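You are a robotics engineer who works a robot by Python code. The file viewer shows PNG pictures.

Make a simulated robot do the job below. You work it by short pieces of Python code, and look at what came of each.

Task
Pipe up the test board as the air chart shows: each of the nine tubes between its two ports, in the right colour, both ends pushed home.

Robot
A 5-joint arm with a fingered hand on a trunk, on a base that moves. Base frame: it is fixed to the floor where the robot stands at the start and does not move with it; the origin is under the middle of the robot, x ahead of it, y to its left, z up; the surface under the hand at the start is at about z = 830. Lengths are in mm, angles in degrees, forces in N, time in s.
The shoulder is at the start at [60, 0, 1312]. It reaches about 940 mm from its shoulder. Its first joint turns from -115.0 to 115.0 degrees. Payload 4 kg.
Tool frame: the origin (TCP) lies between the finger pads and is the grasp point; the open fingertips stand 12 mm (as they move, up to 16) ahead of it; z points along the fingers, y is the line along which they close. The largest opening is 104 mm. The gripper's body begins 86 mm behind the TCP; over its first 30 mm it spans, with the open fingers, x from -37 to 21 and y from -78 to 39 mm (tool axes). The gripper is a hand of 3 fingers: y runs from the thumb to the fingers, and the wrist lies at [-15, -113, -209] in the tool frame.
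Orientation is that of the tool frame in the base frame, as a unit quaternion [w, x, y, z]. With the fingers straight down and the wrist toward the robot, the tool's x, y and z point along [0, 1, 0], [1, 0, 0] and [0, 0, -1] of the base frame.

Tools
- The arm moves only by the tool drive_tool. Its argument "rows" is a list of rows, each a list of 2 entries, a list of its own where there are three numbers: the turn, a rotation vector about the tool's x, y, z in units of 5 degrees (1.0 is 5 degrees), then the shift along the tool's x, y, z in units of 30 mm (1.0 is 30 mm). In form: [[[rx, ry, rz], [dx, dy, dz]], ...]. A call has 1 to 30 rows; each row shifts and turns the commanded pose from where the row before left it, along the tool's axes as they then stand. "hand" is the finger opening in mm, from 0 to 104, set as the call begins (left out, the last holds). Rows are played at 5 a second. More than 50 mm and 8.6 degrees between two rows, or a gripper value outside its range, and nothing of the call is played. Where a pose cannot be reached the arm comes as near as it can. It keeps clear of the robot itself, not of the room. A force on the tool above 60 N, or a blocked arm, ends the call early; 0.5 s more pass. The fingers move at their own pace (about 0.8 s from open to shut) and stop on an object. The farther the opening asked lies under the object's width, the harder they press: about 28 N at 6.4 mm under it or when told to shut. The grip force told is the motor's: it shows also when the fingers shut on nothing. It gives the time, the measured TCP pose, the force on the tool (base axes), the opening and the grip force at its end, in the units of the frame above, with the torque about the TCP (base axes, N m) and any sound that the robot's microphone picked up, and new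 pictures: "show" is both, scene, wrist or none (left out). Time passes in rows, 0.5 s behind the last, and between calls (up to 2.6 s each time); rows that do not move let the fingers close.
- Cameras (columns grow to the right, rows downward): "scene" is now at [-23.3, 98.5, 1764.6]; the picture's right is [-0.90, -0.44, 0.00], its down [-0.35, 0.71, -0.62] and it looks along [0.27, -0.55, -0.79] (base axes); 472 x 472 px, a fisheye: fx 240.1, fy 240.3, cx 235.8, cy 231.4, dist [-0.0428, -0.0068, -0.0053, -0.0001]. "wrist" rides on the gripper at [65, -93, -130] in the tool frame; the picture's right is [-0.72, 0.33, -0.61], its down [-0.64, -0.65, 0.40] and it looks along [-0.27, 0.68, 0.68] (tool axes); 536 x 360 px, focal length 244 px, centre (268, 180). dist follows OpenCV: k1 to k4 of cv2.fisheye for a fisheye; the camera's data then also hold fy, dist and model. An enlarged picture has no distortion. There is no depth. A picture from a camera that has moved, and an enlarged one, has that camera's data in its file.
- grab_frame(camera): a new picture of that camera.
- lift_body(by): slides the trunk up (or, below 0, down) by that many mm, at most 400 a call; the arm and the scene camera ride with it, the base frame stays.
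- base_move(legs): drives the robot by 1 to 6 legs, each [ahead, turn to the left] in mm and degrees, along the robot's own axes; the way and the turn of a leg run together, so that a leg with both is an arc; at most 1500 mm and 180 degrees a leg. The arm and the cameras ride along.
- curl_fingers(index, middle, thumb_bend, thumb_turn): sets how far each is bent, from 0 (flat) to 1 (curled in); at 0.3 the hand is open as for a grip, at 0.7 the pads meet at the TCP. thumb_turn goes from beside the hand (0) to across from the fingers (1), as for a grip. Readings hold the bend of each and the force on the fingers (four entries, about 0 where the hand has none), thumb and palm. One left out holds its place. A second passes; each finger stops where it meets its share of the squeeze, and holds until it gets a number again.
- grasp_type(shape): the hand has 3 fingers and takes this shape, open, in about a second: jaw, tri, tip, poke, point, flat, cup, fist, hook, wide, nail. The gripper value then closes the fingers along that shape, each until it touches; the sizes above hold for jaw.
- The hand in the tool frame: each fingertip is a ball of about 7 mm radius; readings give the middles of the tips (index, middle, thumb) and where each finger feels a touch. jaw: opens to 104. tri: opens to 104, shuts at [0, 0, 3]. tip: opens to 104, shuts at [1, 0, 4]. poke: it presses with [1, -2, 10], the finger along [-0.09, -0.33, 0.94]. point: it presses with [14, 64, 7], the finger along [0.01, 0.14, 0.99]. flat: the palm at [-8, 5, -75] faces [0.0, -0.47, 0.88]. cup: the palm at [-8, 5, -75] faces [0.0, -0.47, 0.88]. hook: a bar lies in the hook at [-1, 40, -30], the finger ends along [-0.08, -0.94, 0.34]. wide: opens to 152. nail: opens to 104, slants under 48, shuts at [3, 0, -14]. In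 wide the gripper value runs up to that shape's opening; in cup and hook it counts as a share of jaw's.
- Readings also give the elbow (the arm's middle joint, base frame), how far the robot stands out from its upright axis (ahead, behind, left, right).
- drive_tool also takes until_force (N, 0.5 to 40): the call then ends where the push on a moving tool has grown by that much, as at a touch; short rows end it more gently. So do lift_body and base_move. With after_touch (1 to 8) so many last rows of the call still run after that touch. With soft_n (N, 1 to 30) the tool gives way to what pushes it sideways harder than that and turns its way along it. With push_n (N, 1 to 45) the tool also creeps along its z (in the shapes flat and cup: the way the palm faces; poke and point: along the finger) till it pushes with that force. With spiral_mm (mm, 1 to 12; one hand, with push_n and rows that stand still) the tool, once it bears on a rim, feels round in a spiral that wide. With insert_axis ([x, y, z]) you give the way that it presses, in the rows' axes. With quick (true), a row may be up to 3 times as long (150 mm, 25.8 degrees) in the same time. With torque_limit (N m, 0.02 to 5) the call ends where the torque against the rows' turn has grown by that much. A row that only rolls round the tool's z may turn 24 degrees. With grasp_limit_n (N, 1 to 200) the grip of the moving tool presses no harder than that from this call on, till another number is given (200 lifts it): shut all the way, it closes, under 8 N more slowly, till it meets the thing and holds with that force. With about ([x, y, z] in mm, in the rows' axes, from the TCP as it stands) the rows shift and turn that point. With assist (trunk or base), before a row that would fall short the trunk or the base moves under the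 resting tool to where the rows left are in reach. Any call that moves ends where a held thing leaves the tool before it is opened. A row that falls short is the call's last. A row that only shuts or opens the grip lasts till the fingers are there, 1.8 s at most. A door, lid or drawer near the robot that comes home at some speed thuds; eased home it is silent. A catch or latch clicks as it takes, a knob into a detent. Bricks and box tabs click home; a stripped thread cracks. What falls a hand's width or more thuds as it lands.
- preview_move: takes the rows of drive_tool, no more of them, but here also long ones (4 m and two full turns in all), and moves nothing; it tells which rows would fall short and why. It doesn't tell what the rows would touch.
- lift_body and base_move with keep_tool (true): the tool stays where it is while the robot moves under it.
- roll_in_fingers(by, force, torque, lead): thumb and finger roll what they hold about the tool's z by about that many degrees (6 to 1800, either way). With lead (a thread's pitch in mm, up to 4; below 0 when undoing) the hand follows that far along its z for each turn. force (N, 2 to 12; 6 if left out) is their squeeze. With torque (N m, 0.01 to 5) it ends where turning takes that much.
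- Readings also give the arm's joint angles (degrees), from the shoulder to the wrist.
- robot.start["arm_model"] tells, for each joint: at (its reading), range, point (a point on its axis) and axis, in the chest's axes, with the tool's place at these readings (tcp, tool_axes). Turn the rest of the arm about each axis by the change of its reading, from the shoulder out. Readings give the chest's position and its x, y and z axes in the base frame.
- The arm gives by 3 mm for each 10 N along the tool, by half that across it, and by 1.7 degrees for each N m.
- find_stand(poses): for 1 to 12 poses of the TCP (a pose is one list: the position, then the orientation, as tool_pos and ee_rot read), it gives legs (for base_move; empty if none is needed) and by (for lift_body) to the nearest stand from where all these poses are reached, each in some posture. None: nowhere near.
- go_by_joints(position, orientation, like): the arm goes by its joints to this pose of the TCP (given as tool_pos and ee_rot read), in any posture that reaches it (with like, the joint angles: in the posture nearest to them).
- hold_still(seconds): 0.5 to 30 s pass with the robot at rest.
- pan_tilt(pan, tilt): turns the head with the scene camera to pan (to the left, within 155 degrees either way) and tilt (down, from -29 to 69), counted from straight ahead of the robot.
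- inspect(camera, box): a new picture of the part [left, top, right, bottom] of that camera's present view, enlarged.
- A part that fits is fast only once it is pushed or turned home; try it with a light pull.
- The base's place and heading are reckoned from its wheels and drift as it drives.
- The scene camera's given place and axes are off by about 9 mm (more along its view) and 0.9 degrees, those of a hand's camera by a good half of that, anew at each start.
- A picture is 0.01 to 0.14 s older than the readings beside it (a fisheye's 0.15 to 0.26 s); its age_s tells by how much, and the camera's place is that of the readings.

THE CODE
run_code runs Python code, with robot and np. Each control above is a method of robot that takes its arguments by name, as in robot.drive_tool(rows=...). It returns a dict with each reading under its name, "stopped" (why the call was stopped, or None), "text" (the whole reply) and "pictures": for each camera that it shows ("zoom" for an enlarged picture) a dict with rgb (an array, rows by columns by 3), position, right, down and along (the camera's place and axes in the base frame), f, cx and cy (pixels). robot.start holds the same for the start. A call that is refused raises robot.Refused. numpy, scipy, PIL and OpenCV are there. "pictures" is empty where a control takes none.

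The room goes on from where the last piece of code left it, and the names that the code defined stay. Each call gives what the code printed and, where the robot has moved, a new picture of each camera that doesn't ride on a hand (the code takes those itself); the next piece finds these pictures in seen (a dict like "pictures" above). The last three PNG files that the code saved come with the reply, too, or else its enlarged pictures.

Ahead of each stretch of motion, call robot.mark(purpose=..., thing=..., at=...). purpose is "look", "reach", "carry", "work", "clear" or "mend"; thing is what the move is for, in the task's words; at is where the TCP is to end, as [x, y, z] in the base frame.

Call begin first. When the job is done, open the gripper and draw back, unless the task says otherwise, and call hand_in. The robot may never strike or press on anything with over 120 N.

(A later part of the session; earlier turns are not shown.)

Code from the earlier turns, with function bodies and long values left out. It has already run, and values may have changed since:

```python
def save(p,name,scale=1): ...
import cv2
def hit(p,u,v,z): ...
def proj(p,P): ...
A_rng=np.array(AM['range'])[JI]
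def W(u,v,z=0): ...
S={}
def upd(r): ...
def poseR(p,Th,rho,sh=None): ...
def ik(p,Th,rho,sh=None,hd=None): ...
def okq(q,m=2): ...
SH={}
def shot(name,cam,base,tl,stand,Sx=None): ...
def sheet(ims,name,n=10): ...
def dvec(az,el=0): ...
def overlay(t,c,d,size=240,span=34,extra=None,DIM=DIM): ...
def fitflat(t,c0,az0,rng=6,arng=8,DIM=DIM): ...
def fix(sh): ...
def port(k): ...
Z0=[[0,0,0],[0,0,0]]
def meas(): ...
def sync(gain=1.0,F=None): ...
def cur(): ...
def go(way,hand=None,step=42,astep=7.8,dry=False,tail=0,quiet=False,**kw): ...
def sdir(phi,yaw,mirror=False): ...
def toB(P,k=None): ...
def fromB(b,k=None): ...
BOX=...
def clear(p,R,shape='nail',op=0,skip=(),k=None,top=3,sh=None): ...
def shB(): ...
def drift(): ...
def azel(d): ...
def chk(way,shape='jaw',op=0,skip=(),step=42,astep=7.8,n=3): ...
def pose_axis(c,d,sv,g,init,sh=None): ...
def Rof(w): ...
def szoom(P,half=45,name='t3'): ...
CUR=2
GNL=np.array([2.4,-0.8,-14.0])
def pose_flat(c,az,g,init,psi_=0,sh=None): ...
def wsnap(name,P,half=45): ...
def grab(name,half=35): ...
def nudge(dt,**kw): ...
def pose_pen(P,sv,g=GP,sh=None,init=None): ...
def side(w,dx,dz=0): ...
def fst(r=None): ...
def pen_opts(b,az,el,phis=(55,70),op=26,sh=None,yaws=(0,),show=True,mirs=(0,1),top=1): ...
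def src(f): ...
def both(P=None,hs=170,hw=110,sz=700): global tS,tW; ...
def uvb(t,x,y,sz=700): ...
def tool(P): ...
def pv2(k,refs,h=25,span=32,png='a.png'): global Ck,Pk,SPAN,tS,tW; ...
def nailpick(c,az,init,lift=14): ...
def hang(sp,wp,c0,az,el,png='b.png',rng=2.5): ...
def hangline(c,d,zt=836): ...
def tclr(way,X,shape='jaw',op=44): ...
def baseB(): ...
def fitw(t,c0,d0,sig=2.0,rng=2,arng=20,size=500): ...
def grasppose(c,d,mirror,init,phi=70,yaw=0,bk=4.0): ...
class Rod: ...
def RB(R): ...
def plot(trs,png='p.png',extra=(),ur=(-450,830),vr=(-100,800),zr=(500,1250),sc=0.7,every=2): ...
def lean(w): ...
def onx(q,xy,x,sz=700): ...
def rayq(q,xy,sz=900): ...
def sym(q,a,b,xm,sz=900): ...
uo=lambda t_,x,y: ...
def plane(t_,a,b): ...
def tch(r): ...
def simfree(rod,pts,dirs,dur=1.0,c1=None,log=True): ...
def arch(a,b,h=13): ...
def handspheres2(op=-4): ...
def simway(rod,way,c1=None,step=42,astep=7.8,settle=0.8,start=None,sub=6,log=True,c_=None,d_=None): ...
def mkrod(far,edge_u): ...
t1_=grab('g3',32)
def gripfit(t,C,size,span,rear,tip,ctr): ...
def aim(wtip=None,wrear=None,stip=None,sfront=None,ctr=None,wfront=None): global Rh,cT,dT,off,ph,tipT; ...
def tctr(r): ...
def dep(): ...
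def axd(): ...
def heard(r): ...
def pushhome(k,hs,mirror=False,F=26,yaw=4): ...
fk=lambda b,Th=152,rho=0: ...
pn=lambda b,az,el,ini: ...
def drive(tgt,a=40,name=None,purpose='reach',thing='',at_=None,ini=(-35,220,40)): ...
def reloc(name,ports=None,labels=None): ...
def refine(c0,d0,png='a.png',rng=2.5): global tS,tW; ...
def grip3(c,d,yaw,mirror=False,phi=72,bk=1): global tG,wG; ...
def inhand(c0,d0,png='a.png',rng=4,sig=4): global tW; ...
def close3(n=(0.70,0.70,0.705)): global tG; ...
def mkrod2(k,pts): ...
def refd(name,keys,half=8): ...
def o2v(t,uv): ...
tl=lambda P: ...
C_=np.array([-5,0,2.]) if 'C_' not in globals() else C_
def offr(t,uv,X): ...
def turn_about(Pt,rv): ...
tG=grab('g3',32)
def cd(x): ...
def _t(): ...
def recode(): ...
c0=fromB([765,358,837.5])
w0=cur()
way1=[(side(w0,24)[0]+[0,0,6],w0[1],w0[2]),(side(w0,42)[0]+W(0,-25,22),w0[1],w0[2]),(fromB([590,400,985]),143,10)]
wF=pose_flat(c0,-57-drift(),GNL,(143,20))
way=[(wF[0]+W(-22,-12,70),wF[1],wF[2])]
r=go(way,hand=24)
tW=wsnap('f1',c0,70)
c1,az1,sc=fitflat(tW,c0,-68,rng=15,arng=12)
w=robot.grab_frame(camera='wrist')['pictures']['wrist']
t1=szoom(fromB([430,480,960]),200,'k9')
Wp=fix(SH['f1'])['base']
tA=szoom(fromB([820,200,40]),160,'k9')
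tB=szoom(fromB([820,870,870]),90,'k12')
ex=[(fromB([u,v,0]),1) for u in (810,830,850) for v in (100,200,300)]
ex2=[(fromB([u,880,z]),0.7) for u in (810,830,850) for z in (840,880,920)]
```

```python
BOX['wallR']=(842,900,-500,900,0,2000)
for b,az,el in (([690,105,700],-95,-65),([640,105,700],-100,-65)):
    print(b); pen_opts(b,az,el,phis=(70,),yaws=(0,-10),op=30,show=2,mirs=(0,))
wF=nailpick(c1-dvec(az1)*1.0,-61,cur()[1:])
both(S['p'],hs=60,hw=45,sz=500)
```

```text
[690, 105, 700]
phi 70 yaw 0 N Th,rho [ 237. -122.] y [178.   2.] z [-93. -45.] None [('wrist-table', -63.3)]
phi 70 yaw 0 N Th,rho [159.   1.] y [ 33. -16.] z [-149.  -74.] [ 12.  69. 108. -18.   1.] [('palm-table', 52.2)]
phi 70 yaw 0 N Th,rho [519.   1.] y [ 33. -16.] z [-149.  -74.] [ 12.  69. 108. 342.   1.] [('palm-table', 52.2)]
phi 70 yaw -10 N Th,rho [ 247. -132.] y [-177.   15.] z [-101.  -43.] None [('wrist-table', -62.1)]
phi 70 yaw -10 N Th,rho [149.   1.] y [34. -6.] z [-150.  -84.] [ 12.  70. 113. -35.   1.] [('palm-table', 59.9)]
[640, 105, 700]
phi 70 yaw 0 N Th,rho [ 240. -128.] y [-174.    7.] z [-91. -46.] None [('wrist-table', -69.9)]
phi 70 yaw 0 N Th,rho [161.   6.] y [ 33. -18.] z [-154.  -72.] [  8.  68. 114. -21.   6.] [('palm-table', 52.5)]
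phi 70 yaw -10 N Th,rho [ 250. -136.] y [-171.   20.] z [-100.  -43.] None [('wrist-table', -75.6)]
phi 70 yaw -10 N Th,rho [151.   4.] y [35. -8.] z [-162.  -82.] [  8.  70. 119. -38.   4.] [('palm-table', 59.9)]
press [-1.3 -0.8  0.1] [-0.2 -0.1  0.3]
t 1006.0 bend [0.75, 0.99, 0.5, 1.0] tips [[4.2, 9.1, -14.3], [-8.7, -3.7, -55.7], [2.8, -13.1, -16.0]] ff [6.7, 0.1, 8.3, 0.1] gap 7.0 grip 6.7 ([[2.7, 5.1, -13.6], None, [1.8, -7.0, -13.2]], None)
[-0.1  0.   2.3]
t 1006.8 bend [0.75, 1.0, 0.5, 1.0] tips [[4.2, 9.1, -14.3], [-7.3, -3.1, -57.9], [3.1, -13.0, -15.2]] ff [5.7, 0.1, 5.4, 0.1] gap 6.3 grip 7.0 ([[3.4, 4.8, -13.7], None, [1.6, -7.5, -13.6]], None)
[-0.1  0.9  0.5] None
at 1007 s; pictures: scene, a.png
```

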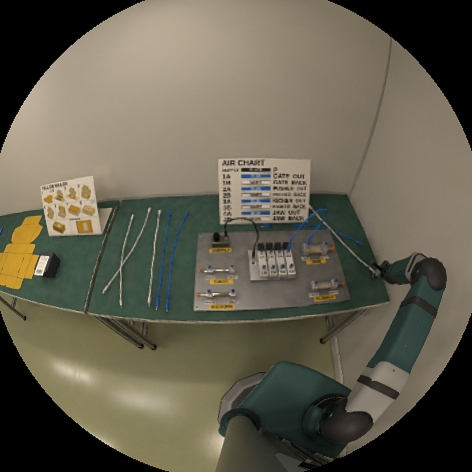

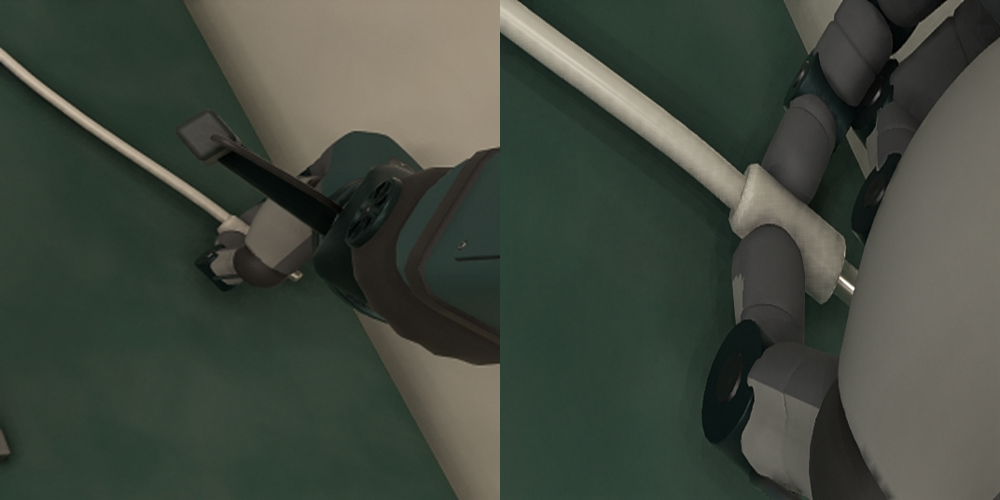

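```python
def pf(b,az,init=None): return pose_flat(fromB(b),az,GNL,init or cur()[1:])
way=[pf([742,280,853],-72),pf([712,185,845],-84),pf([695,112,775],-92),pf([688,88,700],-96)]
chk(way,'nail',12)
robot.mark(purpose='carry',thing='white tube end over the front edge',at=[float(x) for x in way[-1][0]])
r=go(way,step=24,astep=5); fst(r)
im0=szoom(fromB([690,200,800]),250,'k11')
robot.mark(purpose='reach',thing='white tube end for 4B',at=[float(x) for x in fromB([688,105,690])])
r=upd(robot.drive_tool(rows=[Z0]*2,hand=50,grasp_limit_n=200))
w0=cur()
r=go([(w0[0]+W(4,-15,14),w0[1],w0[2]),(w0[0]+W(22,-48,24),152,0)],step=25)
both(fromB([685,110,700]),hs=70,hw=110,sz=700); save(im0,'b.png',1)
```

```text
10 rows; least [(10.4, 'index-table', 3), (11.6, 'index-table', 0), (13.2, 'index-table', 2)] IK bad [] q end [ 16.  83. 116. -67.  47.]
t 1010.4 uvz [706.2  63.8 685.5] Th 131.9 rho 47.5 off 0.08 F [ 0.2 -0.8  0. ] gap 5.0 grip 3.2 sh [ 352. -184. 1200.] hd 46.3 q [ 16.2  83.6 115.1 -66.9  47.5] None
  err [ 0.5  2.4 -1.2] 0.31 deg ff [3.3 0.  0.1 0.  3.3 0.1] [[1.6, 4.5, -10.6], None, [1.0, -7.2, -9.7]]
t 1010.4 bend [0.75, 0.98, 0.5, 1.0] tips [[4.2, 8.9, -13.5], [-8.2, -3.2, -54.1], [3.1, -13.0, -15.2]] ff [3.3, 0.0, 3.3, 0.1] gap 5.0 grip 3.2 ([[1.6, 4.5, -10.6], None, [1.0, -7.2, -9.7]], None)
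t 1015.0 uvz [728.7  13.  710.1] Th 152.1 rho -0.1 off 0.18 F [0.2 0.8 0.2] gap 50.1 grip 0.1 sh [ 352. -184. 1200.] hd 46.3 q [ 20.5  68.2 115.4 -31.5   0.2] None
  err [-0.3 -0.8 -0.3] 0.18 deg ff [0.  0.  0.  0.1 0.  0. ]
at 1017 s; pictures: scene, a.png, b.png
```

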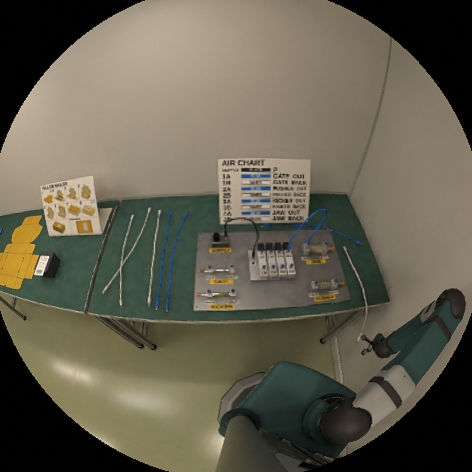

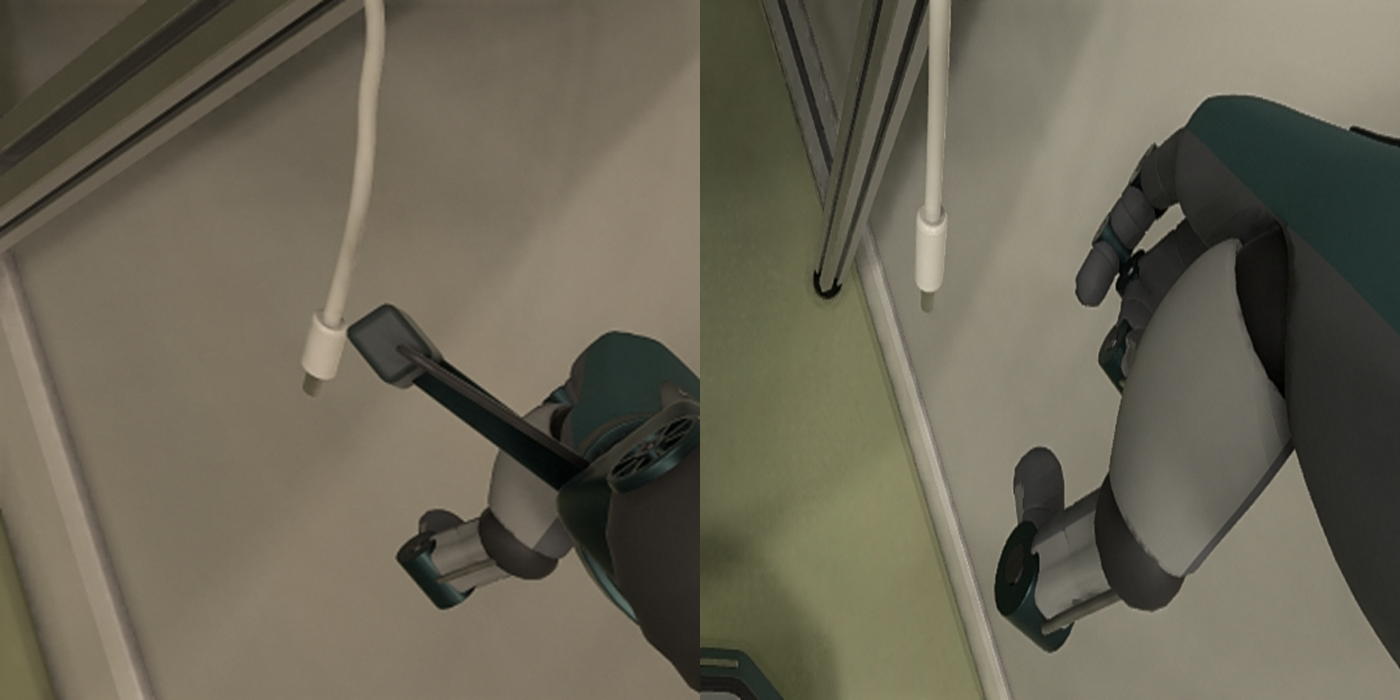

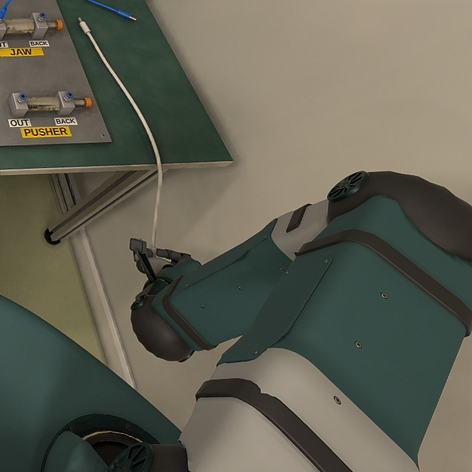

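```python
cH,dH=hang([(312,389),(319,367),(329,319)],[(927,306),(929,284),(932,215)],[685,110,700],-95,-65,rng=1.5)
print(azel(dH))
pen_opts(toB(cH),*azel(dH),phis=(70,),yaws=(0,-8),op=30,show=1,mirs=(0,));
print('far end',toB(hit(im0,85,26,837.5)).round())
```

```text
B [687.4 101.2 698.6] az,el [-87. -63.] tip [688.7  89.4 675.4] cost 2.7
B [689.7 101.8 694.2] az,el [-88.1 -63.4] scores [np.float64(0.45), np.float64(0.45)]
(np.float64(-88.14590951244192), np.float64(-63.39775924956507))
phi 70 yaw 0 N Th,rho [159.  -4.] y [ 37. -16.] z [-138.  -74.] [ 12.  70. 107. -18.  -4.] [('palm-table', 51.0)]
phi 70 yaw -8 N Th,rho [150.  -3.] y [37. -7.] z [-130.  -82.] [ 12.  71. 112. -32.  -3.] [('palm-table', 58.1)]
far end [654. 501. 838.]
at 1017 s; pictures: b.png
```

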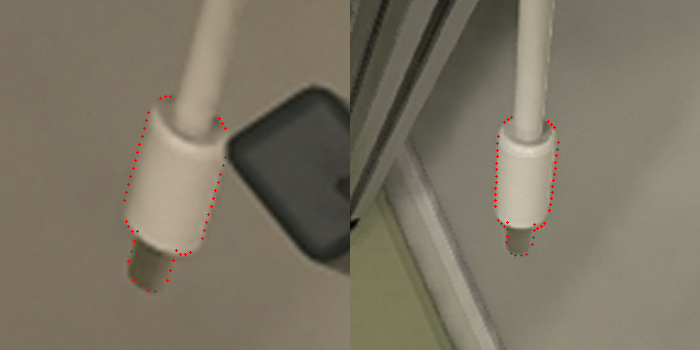

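```python
wG=grasppose(cH,dH,False,(155,-3),phi=74,yaw=-4,bk=1); print(np.round(wG[1:]),clear(wG[0],Rof(wG),'jaw',34))
XH=hangline(cH,dH)
way=[side(wG,36)]
tclr(way,XH,op=34)
r=upd(robot.grasp_type(shape='jaw'))
r=go(way,hand=32,step=30)
c,d=refine(cH,dH,rng=3.5); print(tool(c).round(1))
```

```text
[157. -10.] [('palm-table', 49.2), ('palm-wallR', 102.3), ('cam-board', 115.8)]
tube clearance [(32.6, 'thumb', 4), (33.4, 'index', 3), (35.9, 'index', 2)] of 5
t 1019.3 uvz [729.7  45.6 702.7] Th 156.5 rho -9.5 off -0.03 F [-0.7  0.3  0.2] gap 46.5 grip 0.1 sh [ 352. -184. 1200.] hd 46.3 q [ 16.2  69.2 108.8 -21.4  -9.7] None
  err [-1.8 -1.   0.9] 0.07 deg ff [0. 0. 0. 0. 0. 0.] 
wrist [-0.4  0.3 -0.4] [-86. -63.] 0.46 scene [-0.4 -0.5 -0.3] [-91. -62.] 0.45
[33.8 -0.5  6.3]
at 1019 s; pictures: scene, a.png
```

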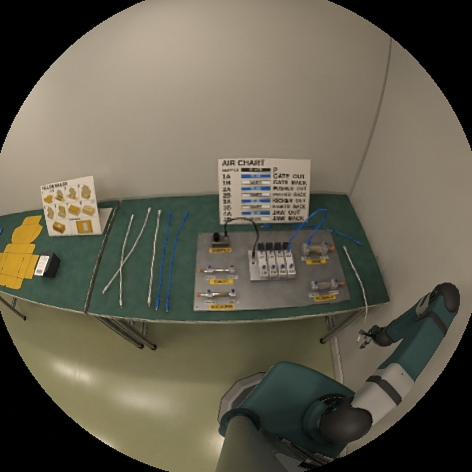

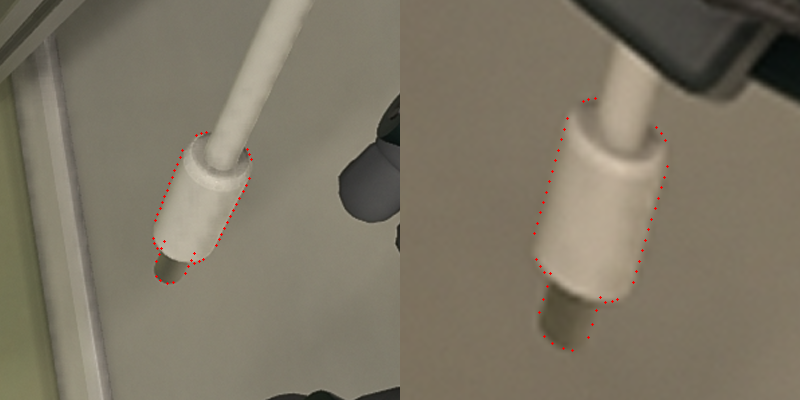

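```python
cH=c; dH=dvec(-88,-63)
wG=grasppose(cH,dH,False,cur()[1:],phi=74,yaw=-4,bk=1.5)
r=go([wG],step=16,hand=26,quiet=True)
c,d=inhand(cH,dH,png='b.png',rng=2,sig=1.5)
e=tool(c)-np.array([-2.4,0,5.2]); print(e.round(1))
if np.abs(e).max()<3.5:
    if abs(e[0])>1.2: r=nudge([e[0],0,0],quiet=True)
    r=close3((0.705,0.695,0.705))
```

```text
in hand [-2.9 -2.4  5.6] [-0.42  0.03  0.91] 0.43
[-0.5 -2.4  0.4]
t 1021.6 bend [0.69, 0.69, 0.63, 1.0] tips [[6.4, 6.6, 4.0], [-10.8, 9.3, 3.7], [1.2, -18.3, 2.9]] ff [0.0, 0.0, 0.1, 0.1] gap 10.2 grip 0.2 ('', None)
t 1023.0 bend [0.7, 0.68, 0.69, 1.0] tips [[6.9, 7.5, 2.8], [-10.8, 9.3, 3.7], [2.9, -7.0, 1.5]] ff [0.6, 8.0, 7.7, 0.1] gap 0.1 grip 8.1 ([[2.4, 4.7, 1.3], [-6.9, 7.3, 4.1], [-1.2, -1.8, 3.0]], None)
t 1024.9 bend [0.7, 0.68, 0.69, 1.0] tips [[6.9, 7.5, 2.8], [-11.1, 8.8, 5.1], [2.9, -7.0, 1.5]] ff [1.0, 8.2, 7.7, 0.0] gap 0.1 grip 8.6 ([[2.9, 5.0, 1.8], [-6.9, 6.1, 3.6], [-0.2, -2.2, 4.2]], None)
t 1026.2 bend [0.7, 0.68, 0.69, 1.0] tips [[6.9, 7.5, 2.8], [-11.1, 8.8, 5.1], [2.9, -7.0, 1.5]] ff [1.2, 8.2, 7.7, 0.0] gap 0.1 grip 8.4 ([[2.7, 5.2, 2.1], [-6.7, 5.7, 3.7], [-0.7, -1.5, 3.1]], None)
at 1027 s; pictures: scene, b.png, a.png
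```

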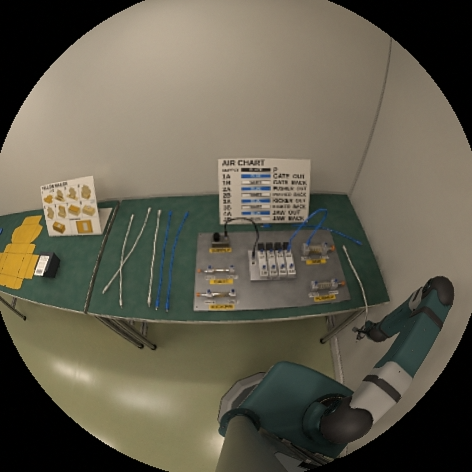

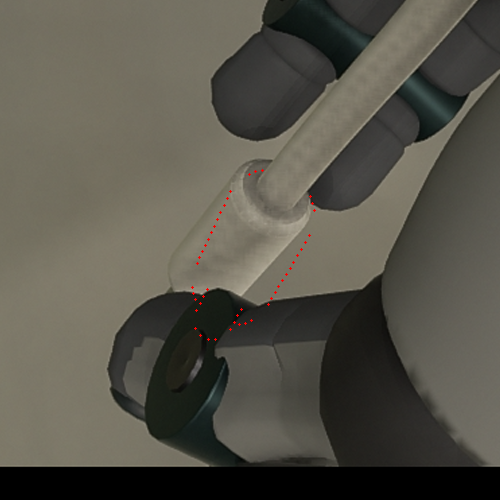

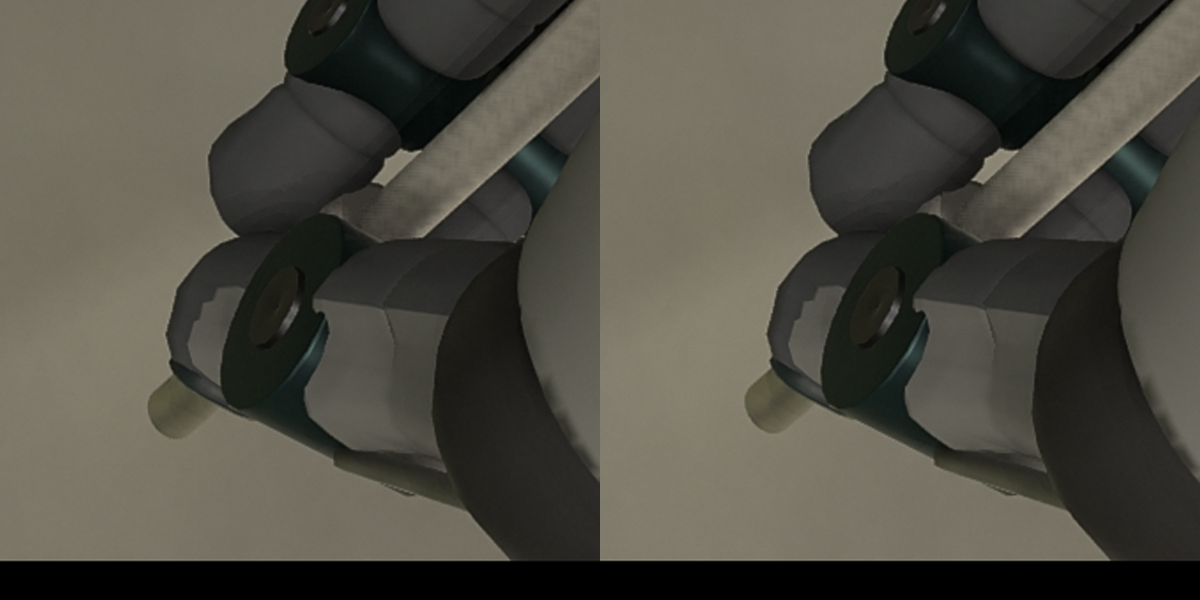

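```python
CTR=tctr(r); print(CTR.round(1)); CTR=np.array([-2.9,2.3,3.0]); dT=sdir(74,-4)
cT,dT=gripfit(tG,C_,600,30,(367,224),(169,406),CTR); tipT=cT+26*dT
print(np.round(azel(meas()[1]@dT)))
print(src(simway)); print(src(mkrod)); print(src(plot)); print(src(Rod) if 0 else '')
wI=pose_pen(port('4B')+[0,0,18],dT,tipT,init=(135,20)); print(np.round(wI[1:]),ik(*wI).round(),clear(wI[0],Rof(wI),'jaw',0))
sheet([overlay(tG,cT,dT,600,34)],'a.png',1)
```

```text
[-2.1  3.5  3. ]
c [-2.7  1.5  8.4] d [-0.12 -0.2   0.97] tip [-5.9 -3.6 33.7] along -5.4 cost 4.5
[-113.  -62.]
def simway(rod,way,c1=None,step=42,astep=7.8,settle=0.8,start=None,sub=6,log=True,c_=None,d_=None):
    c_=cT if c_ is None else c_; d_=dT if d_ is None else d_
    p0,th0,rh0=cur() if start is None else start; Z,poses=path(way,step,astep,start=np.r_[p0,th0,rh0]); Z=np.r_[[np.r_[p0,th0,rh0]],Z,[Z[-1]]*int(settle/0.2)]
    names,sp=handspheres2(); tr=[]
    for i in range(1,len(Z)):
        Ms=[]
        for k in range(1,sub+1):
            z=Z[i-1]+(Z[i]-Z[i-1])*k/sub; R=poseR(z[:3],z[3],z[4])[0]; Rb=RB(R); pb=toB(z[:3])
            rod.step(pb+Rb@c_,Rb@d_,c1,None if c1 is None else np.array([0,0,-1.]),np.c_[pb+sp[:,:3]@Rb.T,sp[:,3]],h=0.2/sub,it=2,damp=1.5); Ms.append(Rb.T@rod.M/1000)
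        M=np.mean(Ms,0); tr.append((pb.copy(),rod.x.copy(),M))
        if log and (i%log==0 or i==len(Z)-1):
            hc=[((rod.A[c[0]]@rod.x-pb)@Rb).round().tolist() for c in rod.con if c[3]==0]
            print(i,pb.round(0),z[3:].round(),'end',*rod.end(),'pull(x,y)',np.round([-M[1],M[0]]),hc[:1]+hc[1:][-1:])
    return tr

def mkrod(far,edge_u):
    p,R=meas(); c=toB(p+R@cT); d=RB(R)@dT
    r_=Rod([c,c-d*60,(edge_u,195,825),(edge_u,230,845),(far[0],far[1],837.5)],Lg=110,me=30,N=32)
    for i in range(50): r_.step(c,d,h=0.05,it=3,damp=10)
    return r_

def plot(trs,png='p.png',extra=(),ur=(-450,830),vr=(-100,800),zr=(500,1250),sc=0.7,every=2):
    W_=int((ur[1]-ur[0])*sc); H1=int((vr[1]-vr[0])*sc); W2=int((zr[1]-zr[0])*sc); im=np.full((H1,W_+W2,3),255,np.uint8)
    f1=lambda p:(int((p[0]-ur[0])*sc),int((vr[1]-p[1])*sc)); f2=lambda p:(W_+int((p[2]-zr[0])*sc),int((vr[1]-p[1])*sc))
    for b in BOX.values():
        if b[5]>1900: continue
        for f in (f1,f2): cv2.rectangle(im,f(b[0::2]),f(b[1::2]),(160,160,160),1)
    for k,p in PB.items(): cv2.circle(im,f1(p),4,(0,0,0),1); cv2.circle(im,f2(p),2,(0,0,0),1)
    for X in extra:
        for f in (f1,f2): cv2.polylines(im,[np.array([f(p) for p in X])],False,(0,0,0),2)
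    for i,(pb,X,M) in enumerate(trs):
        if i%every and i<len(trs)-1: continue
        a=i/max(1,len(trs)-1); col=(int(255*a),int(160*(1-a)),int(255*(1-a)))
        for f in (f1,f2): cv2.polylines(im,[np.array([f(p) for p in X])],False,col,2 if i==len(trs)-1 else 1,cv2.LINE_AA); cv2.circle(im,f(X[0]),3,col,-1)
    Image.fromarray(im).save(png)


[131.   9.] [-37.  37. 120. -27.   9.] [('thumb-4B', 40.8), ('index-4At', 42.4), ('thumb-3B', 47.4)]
at 1027 s; pictures: a.png
```

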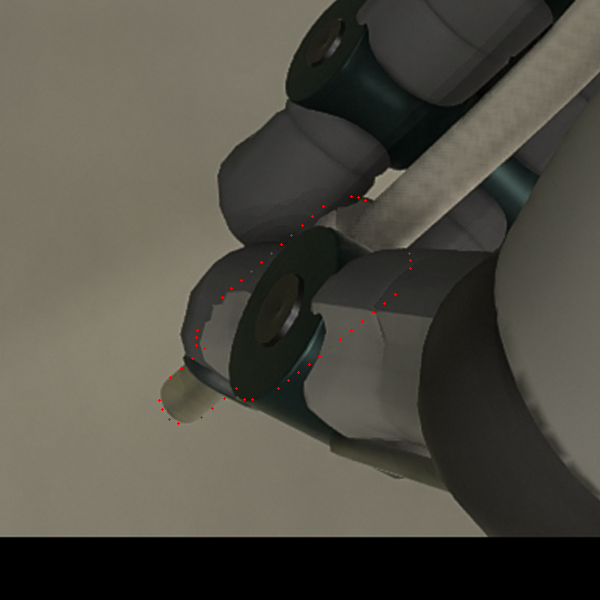

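```python
import copy
rod0=mkrod((654,501),692)
def pa(b,az,el,init=(140,10)): return pose_axis(fromB(b),dvec(az,el),dT,cT,init)
way1=[pa([680,105,830],-100,-66),pa([660,110,1020],-80,-72),pa([620,100,1215],-60,-72)]
way2=[pa([540,45,1190],-45,-70),pa([500,50,1060],-30,-70),pa([520,150,1020],-20,-70),pa([510,270,1010],0,-74),pa([440,370,990],0,-82),(wI[0]+W(8,-4,14),wI[1],wI[2]),wI]
for w in way1+way2: print(toB(w[0]).round(),np.round(w[1:]),ik(*w).round())
chk(way1+way2)
r_=copy.deepcopy(rod0); tr=simway(r_,way1,log=4,step=40); tr+=simway(r_,way2,start=way1[-1],log=3,step=36); plot(tr,ur=(100,830))
```

```text
[677. 107. 838.] [151. -12.] [ 10.  46. 128. -22. -12.]
[ 656.  111. 1028.] [142. -12.] [  8.  10. 141.  -9. -12.]
[ 615.  100. 1223.] [137. -14.] [  5. -22. 135.  24. -14.]
[ 535.   45. 1197.] [135. -18.] [  1. -43. 153.  25. -18.]
[ 495.   49. 1067.] [132. -17.] [ -6. -28. 172. -12. -17.]
[ 515.  148. 1027.] [130. -17.] [-12.   4. 158. -32. -17.]
[ 505.  267. 1017.] [126. -10.] [-20.  19. 142. -35. -10.]
[437. 367. 998.] [130.  -1.] [-30.  29. 125. -25.  -1.]
[374. 388. 967.] [131.   9.] [-36.  35. 121. -25.   9.]
[366. 391. 953.] [131.   9.] [-37.  37. 120. -27.   9.]
31 rows; least [(40.8, 'thumb-4B', 30), (47.8, 'palm-table', 1), (47.9, 'palm-table', 0)] IK bad [12, 13, 14, 15, 16, 17, 18, 19, 20, 21, 22, 23] q end [-37.  37. 120. -27.   9.]
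4 [678. 107. 831.] [151. -12.] end [654. 554. 837.] [94.  3.] pull(x,y) [13.  7.] [[16.0, 21.0, -37.0], [18.0, 24.0, -41.0]]
8 [662. 111. 981.] [144. -12.] end [655. 513. 837.] [87.  4.] pull(x,y) [31. 15.] [[7.0, 10.0, -18.0], [13.0, 16.0, -23.0]]
12 [ 638.  108. 1131.] [139. -12.] end [638. 402. 837.] [ 78. -38.] pull(x,y) [38. 15.] [[8.0, 10.0, -17.0], [12.0, 13.0, -19.0]]
16 [ 615.  100. 1223.] [137. -14.] end [579. 213. 847.] [  1. -88.] pull(x,y) [42. 17.] [[9.0, 10.0, -16.0], [13.0, 13.0, -18.0]]
19 [ 615.  100. 1223.] [137. -14.] end [530. 180. 843.] [-157.  -87.] pull(x,y) [46. 12.] []
3 [ 547.   52. 1206.] [135. -17.] end [519. 174. 829.] [ 40. -83.] pull(x,y) [42. 17.] [[9.0, 10.0, -16.0]]
6 [ 506.   40. 1117.] [133. -17.] end [382.  78. 739.] [-158.  -85.] pull(x,y) [47.  1.] []
9 [ 503.   91. 1041.] [131. -17.] end [395. 111. 659.] [-128.  -88.] pull(x,y) [48. -3.] []
12 [ 517.  191. 1023.] [129. -16.] end [409. 207. 641.] [ 95. -89.] pull(x,y) [47. -5.] []
15 [ 493.  289. 1014.] [126.  -8.] end [409. 191. 642.] [-96. -87.] pull(x,y) [ 35. -33.] []
18 [433. 370. 996.] [130.  -0.] end [413. 168. 653.] [-86. -82.] pull(x,y) [ 18. -52.] [[12.0, -25.0, -27.0], [14.0, -35.0, -26.0]]
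21 [366. 391. 953.] [131.   9.] end [445. 172. 664.] [-30. -77.] pull(x,y) [ 17. -42.] [[14.0, -34.0, -37.0], [15.0, -43.0, -37.0]]
24 [366. 391. 953.] [131.   9.] end [399. 165. 657.] [-71. -80.] pull(x,y) [ 18. -40.] [[15.0, -33.0, -37.0], [15.0, -38.0, -38.0]]
25 [366. 391. 953.] [131.   9.] end [407. 162. 659.] [-59. -77.] pull(x,y) [ 17. -39.] [[15.0, -33.0, -37.0], [15.0, -38.0, -38.0]]
at 1027 s; pictures: p.png
```

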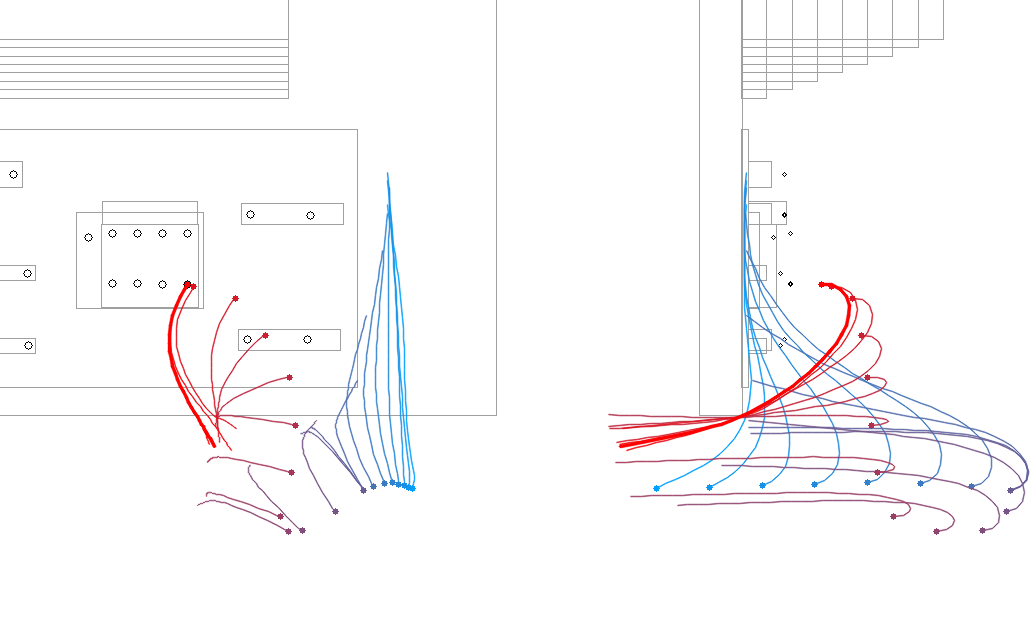

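```python
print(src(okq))
way1=[(fromB([677,107,838]),151,-12),(fromB([660,111,1028]),144,-13),(fromB([632,100,1223]),140,-16)]
way2=[(fromB([625,78,1180]),140,-20),(fromB([612,100,1050]),140,-21),(fromB([590,170,1020]),136,-20),(fromB([515,275,1015]),129,-10),(fromB([437,367,998]),130,0),(wI[0]+W(8,-4,14),wI[1],wI[2]),wI]
for w in way1+way2: print(toB(w[0]).round(),np.round(w[1:]),ik(*w).round())
chk(way1+way2)
r_=copy.deepcopy(rod0); tr=simway(r_,way1,log=8,step=40); tr+=simway(r_,way2,start=way1[-1],log=3,step=36); plot(tr,ur=(100,830))
```

```text
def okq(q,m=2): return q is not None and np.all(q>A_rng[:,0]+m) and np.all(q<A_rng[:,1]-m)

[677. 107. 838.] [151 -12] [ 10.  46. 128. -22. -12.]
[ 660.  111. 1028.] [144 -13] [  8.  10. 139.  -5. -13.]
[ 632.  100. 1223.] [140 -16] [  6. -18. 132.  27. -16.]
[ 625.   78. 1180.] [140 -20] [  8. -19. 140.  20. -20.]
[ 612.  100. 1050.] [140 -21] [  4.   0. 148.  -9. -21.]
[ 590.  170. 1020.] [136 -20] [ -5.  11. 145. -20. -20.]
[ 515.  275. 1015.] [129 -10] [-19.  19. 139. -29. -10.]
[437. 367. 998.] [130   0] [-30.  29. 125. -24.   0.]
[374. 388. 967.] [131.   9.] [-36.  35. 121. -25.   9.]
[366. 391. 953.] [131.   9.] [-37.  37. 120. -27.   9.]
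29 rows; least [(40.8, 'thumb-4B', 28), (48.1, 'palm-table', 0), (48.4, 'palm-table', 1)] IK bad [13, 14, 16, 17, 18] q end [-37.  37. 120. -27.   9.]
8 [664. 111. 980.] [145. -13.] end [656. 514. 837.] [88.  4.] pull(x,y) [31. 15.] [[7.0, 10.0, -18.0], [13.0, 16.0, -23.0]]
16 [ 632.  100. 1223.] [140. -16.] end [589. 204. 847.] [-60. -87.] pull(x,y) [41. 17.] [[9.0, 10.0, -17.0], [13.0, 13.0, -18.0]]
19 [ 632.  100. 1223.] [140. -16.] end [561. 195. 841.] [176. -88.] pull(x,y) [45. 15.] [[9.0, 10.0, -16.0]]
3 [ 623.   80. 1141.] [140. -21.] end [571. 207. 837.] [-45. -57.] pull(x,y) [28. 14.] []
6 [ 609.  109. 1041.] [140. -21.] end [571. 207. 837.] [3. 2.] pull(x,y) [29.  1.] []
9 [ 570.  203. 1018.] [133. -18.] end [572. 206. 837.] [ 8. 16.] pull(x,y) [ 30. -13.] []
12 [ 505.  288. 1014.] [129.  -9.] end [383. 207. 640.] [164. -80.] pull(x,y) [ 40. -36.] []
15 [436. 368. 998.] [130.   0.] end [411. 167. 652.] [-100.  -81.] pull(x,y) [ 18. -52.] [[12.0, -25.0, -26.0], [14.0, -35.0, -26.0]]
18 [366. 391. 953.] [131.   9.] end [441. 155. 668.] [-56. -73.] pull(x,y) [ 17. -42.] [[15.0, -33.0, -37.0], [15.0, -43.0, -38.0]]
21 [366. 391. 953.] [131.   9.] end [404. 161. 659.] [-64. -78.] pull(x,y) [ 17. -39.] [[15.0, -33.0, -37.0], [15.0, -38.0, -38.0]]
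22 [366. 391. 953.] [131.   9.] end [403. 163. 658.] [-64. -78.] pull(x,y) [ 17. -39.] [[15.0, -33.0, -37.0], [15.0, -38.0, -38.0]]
at 1027 s; pictures: p.png
```

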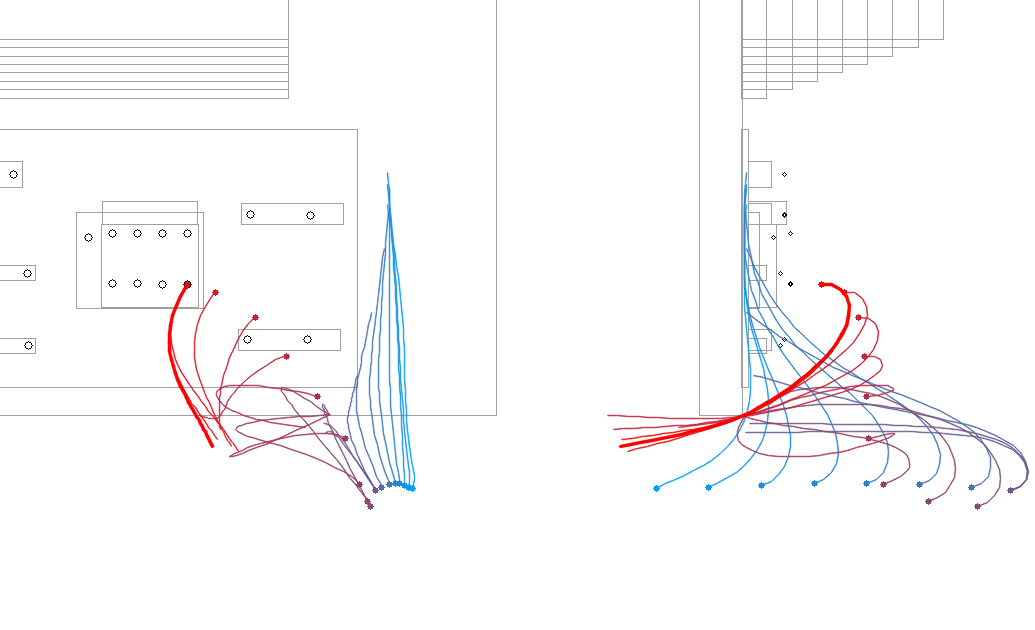

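```python
way1=[(fromB([680,105,838]),151,-12),(fromB([672,100,1028]),144,-13),(fromB([668,70,1205]),140,-16),(fromB([680,35,1225]),140,-18)]
way2=[(fromB([692,30,1160]),140,-20),(fromB([692,45,1045]),140,-21),(fromB([655,130,1020]),137,-20),(fromB([590,205,1015]),133,-17),(fromB([510,285,1012]),129,-9),(fromB([437,367,998]),130,0),(wI[0]+W(8,-4,14),wI[1],wI[2]),wI]
chk(way1+way2)
robot.mark(purpose='carry',thing='white tube end to port 4B',at=[float(x) for x in wI[0]])
r=go(way1,step=38,tail=2); fst(r); t1_=grab('g3',32)
t1=szoom(fromB([640,120,1000]),240,'k9')
sheet([overlay(t1_,cT,dT,700,34),cv2.resize(np.asarray(t1['rgb']),(700,700),interpolation=cv2.INTER_CUBIC)],'a.png',2)
```

```text
31 rows; least [(40.8, 'thumb-4B', 30), (48.1, 'palm-table', 0), (48.6, 'palm-table', 1)] IK bad [13] q end [-37.  37. 120. -27.   9.]
IK bad at [14, 15] [array([ 16., -18., 132.,  26., -17.]), array([ 18., -19., 132.,  27., -18.])]
Traceback (most recent call last):
  File "code438", line 5, in <module>
    r=go(way1,step=38,tail=2); fst(r); t1_=grab('g3',32)
  File "code28", line 21, in go
    assert not bad
           ^^^^^^^
AssertionError
at 1027 s; pictures: none, as the robot has not moved
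```

```python
print(A_rng.T)
way1=[(fromB([682,105,838]),151,-12),(fromB([682,100,1028]),144,-13),(fromB([692,70,1195]),140,-16),(fromB([712,38,1212]),140,-18)]
way2=[(fromB([712,32,1150]),140,-20),(fromB([700,48,1045]),140,-21),(fromB([655,130,1020]),137,-20),(fromB([590,205,1015]),133,-17),(fromB([510,285,1012]),129,-9),(fromB([437,367,998]),130,0),(wI[0]+W(8,-4,14),wI[1],wI[2]),wI]
chk(way1+way2)
r=go(way1,step=38,tail=2); fst(r); t1_=grab('g3',32)
t1=szoom(fromB([640,120,1000]),240,'k9')
sheet([overlay(t1_,cT,dT,700,34),cv2.resize(np.asarray(t1['rgb']),(700,700),interpolation=cv2.INTER_CUBIC)],'a.png',2)
```

```text
[[-112.  -18.    2. -115. -172.]
 [ 112.  155.  147.  115.  172.]]
31 rows; least [(40.8, 'thumb-4B', 30), (48.2, 'palm-table', 0), (48.8, 'palm-table', 1)] IK bad [] q end [-37.  37. 120. -27.   9.]
t 1034.5 uvz [ 724.7    5.3 1212.9] Th 140.2 rho -18.1 off -0.09 F [0.5 0.2 0.2] gap 0.5 grip 8.8 sh [ 352. -184. 1200.] hd 46.3 q [ 19.8 -12.7 128.8  24.2 -18.1] None
  err [-0.8  1.1 -0.1] 0.38 deg ff [2.1 8.4 0.  0.1 7.7 0. ] [[2.5, 6.8, 1.1], [-6.6, 5.4, 4.6], [-0.1, -2.1, 3.0]]
t 1034.5 bend [0.7, 0.69, 0.69, 1.0] tips [[7.8, 7.4, 2.8], [-10.2, 9.3, 3.9], [2.9, -7.0, 1.5]] ff [2.1, 8.4, 7.7, 0.0] gap 0.5 grip 8.8 ([[2.5, 6.8, 1.1], [-6.6, 5.4, 4.6], [-0.1, -2.1, 3.0]], None)
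at 1036 s; pictures: scene, a.png
```

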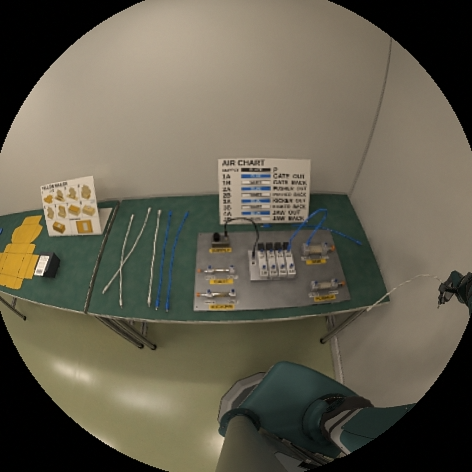

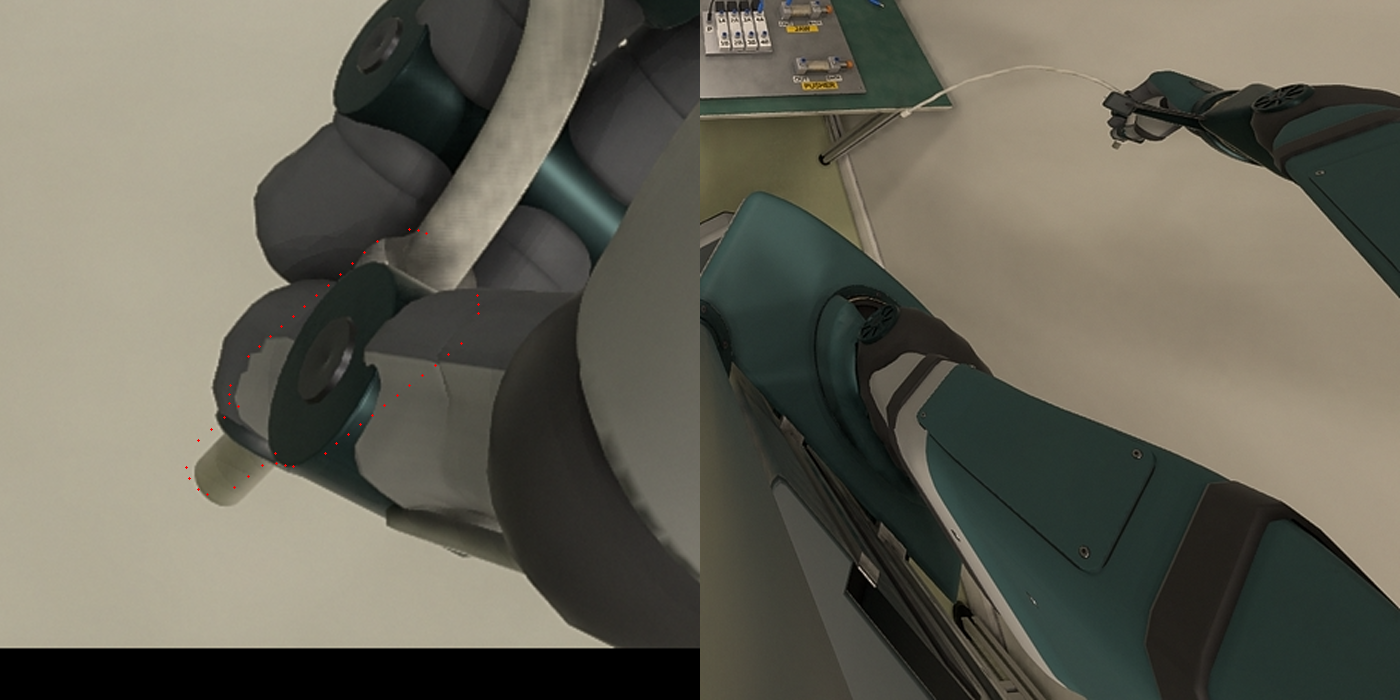

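```python
tS=szoom(fromB([690,190,850]),70,'k12')
for z in (830,850,870,890): print(toB(hit(t1,*uvb(t1,205,113),z)).round())
w=robot.grab_frame(camera='wrist')['pictures']['wrist']; shot('k10','wrist',w,[],CUR); Wp=fix(SH['k10'])['base']; save(w,'w.png',1.5); save(tS,'s.png',1)
print(proj(Wp,hit(t1,*uvb(t1,205,113),850))*1.5)
```

```text
[692. 194. 830.]
[678. 187. 850.]
[665. 181. 870.]
[652. 175. 890.]
[ 90.17910689 262.65307754]
at 1036 s; pictures: w.png, s.png
```

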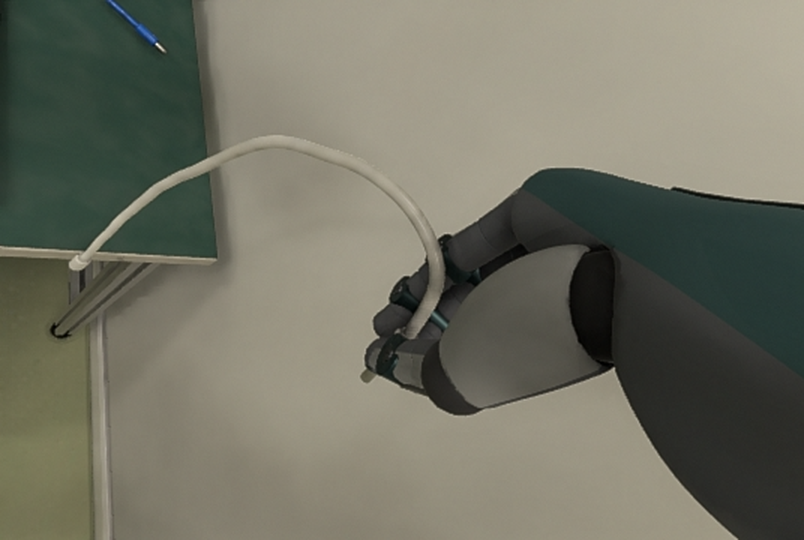

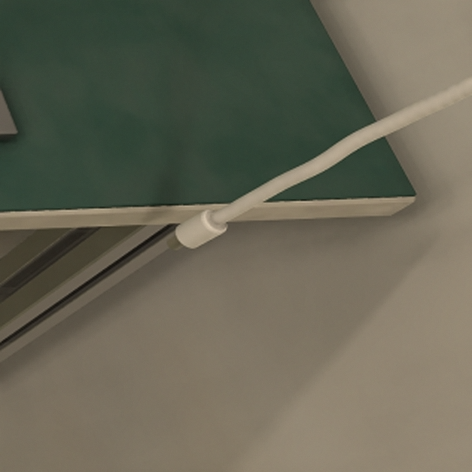

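```python
way2=[(fromB([712,22,1160]),140,-20),(fromB([700,32,1050]),140,-22),(fromB([655,122,1025]),137,-22),(fromB([585,200,1020]),133,-18),(fromB([505,280,1015]),129,-10),(fromB([430,365,1000]),130,0),(wI[0]+W(8,-4,14),wI[1],wI[2]),wI]
chk(way2)
r=go(way2,step=32,tail=2); fst(r)
t1=szoom(fromB([430,260,860]),230,'k9'); save(t1,'b.png',1.6)
pv2('4B',['3B','2B','4B','3A'],h=22,span=36)
```

```text
18 rows; least [(40.8, 'thumb-4B', 17), (49.3, 'index-4At', 16), (72.7, 'index-4At', 15)] IK bad [] q end [-37.  37. 120. -27.   9.]
t 1038.5 uvz [ 673.1  100.9 1024.4] Th 136.8 rho -22.1 off 0.17 F [-0.7  0.2  0.6] gap 2.0 grip 0.1 sh [ 353. -185. 1201.] hd 46.3 q [  4.7  11.8 142.3 -17.4 -22.2] stopped in row 11: the held thing left the tool; the commanded pose is now the measured one
  err [ 273.4 -275.6   71.8] 30.03 deg ff [0.1 0.  0.  0.1 0.  0. ] 
t 1038.5 bend [0.69, 0.69, 0.7, 1.0] tips [[5.9, 8.4, 3.7], [-10.3, 8.2, 4.6], [-2.0, -7.0, 2.6]] ff [0.1, 0.0, 0.0, 0.0] gap 2.0 grip 0.1 ('', 'stopped in row 11: the held thing left the tool; the commanded pose is now the measured one')
Traceback (most recent call last):
  File "code255", line 5, in pv2
    wsnap('p1',Pk+W(10,0,h),span+22); szoom(Pk+W(10,0,h),span+22,'p2'); tW=refd('p1',refs); tS=refd('p2',refs)
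    ~~~~~^^^^^^^^^^^^^^^^^^^^^^^^^^^
  File "code70", line 5, in wsnap
    w=robot.grab_frame(camera='wrist')['pictures']['wrist']; shot(name,'wrist',w,[],CUR); wzoom(name,P,half); return fix(SH[name])['tiles'][-1]
                                                                                          ~~~~~^^^^^^^^^^^^^
  File "code19", line 13, in wzoom
    box=[max(0,uv[0]-k),max(0,uv[1]-k),min(Wd,uv[0]+k),min(H,uv[1]+k)]; SH[name]['tiles'].append(zoom(box,SH[name]['cam']))
                                                                                                 ~~~~^^^^^^^^^^^^^^^^^^^^^
  File "code3", line 44, in zoom
    return robot.inspect(camera=cam,box=[int(b) for b in box])['pictures']['zoom']
           ~~~~~~~~~~~~~^^^^^^^^^^^^^^^^^^^^^^^^^^^^^^^^^^^^^^
Refused: -72 is not a number from 0 to 536
at 1039 s; pictures: scene, b.png
```

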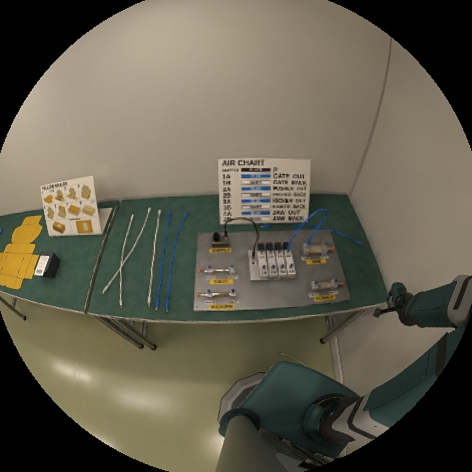

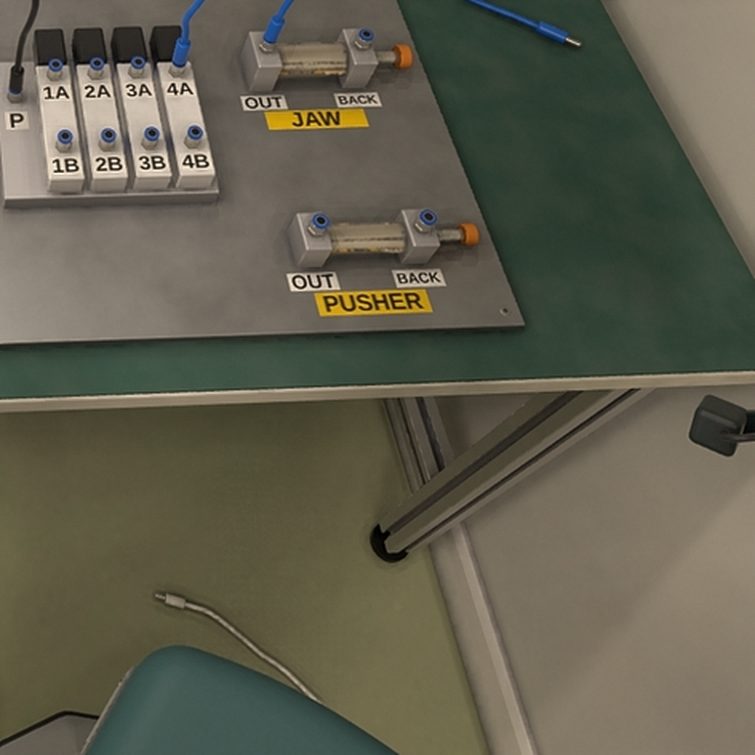

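```python
w=robot.grab_frame(camera='wrist')['pictures']['wrist']; shot('k10','wrist',w,[],CUR); Wp=fix(SH['k10'])['base']; save(w,'w.png',1.8)
tS=szoom(fromB([600,0,3]),330,'k9'); save(tS,'s.png',1.6)
print(toB(hit(t1,170/1.6,600/1.6,6)).round(),toB(hit(t1,320/1.6,700/1.6,3)).round(),baseB(),shB(),S['stands out'] if 'stands out' in S else '')
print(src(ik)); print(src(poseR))
```

```text
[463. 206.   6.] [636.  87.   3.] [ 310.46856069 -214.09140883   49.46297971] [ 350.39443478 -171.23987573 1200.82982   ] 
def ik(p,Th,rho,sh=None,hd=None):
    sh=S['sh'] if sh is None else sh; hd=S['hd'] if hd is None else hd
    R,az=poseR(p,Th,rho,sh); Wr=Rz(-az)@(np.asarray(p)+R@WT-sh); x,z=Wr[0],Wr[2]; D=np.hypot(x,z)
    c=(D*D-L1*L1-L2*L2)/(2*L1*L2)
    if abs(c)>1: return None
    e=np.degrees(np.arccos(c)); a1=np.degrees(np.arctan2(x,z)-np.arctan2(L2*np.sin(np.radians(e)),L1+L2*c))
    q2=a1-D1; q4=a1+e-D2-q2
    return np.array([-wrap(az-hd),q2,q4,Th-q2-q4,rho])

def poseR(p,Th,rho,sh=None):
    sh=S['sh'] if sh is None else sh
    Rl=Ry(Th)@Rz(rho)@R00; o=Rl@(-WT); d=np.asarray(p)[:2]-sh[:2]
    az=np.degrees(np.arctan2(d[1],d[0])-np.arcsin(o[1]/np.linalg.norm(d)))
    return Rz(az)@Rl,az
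at 1039 s; pictures: w.png, s.png
```

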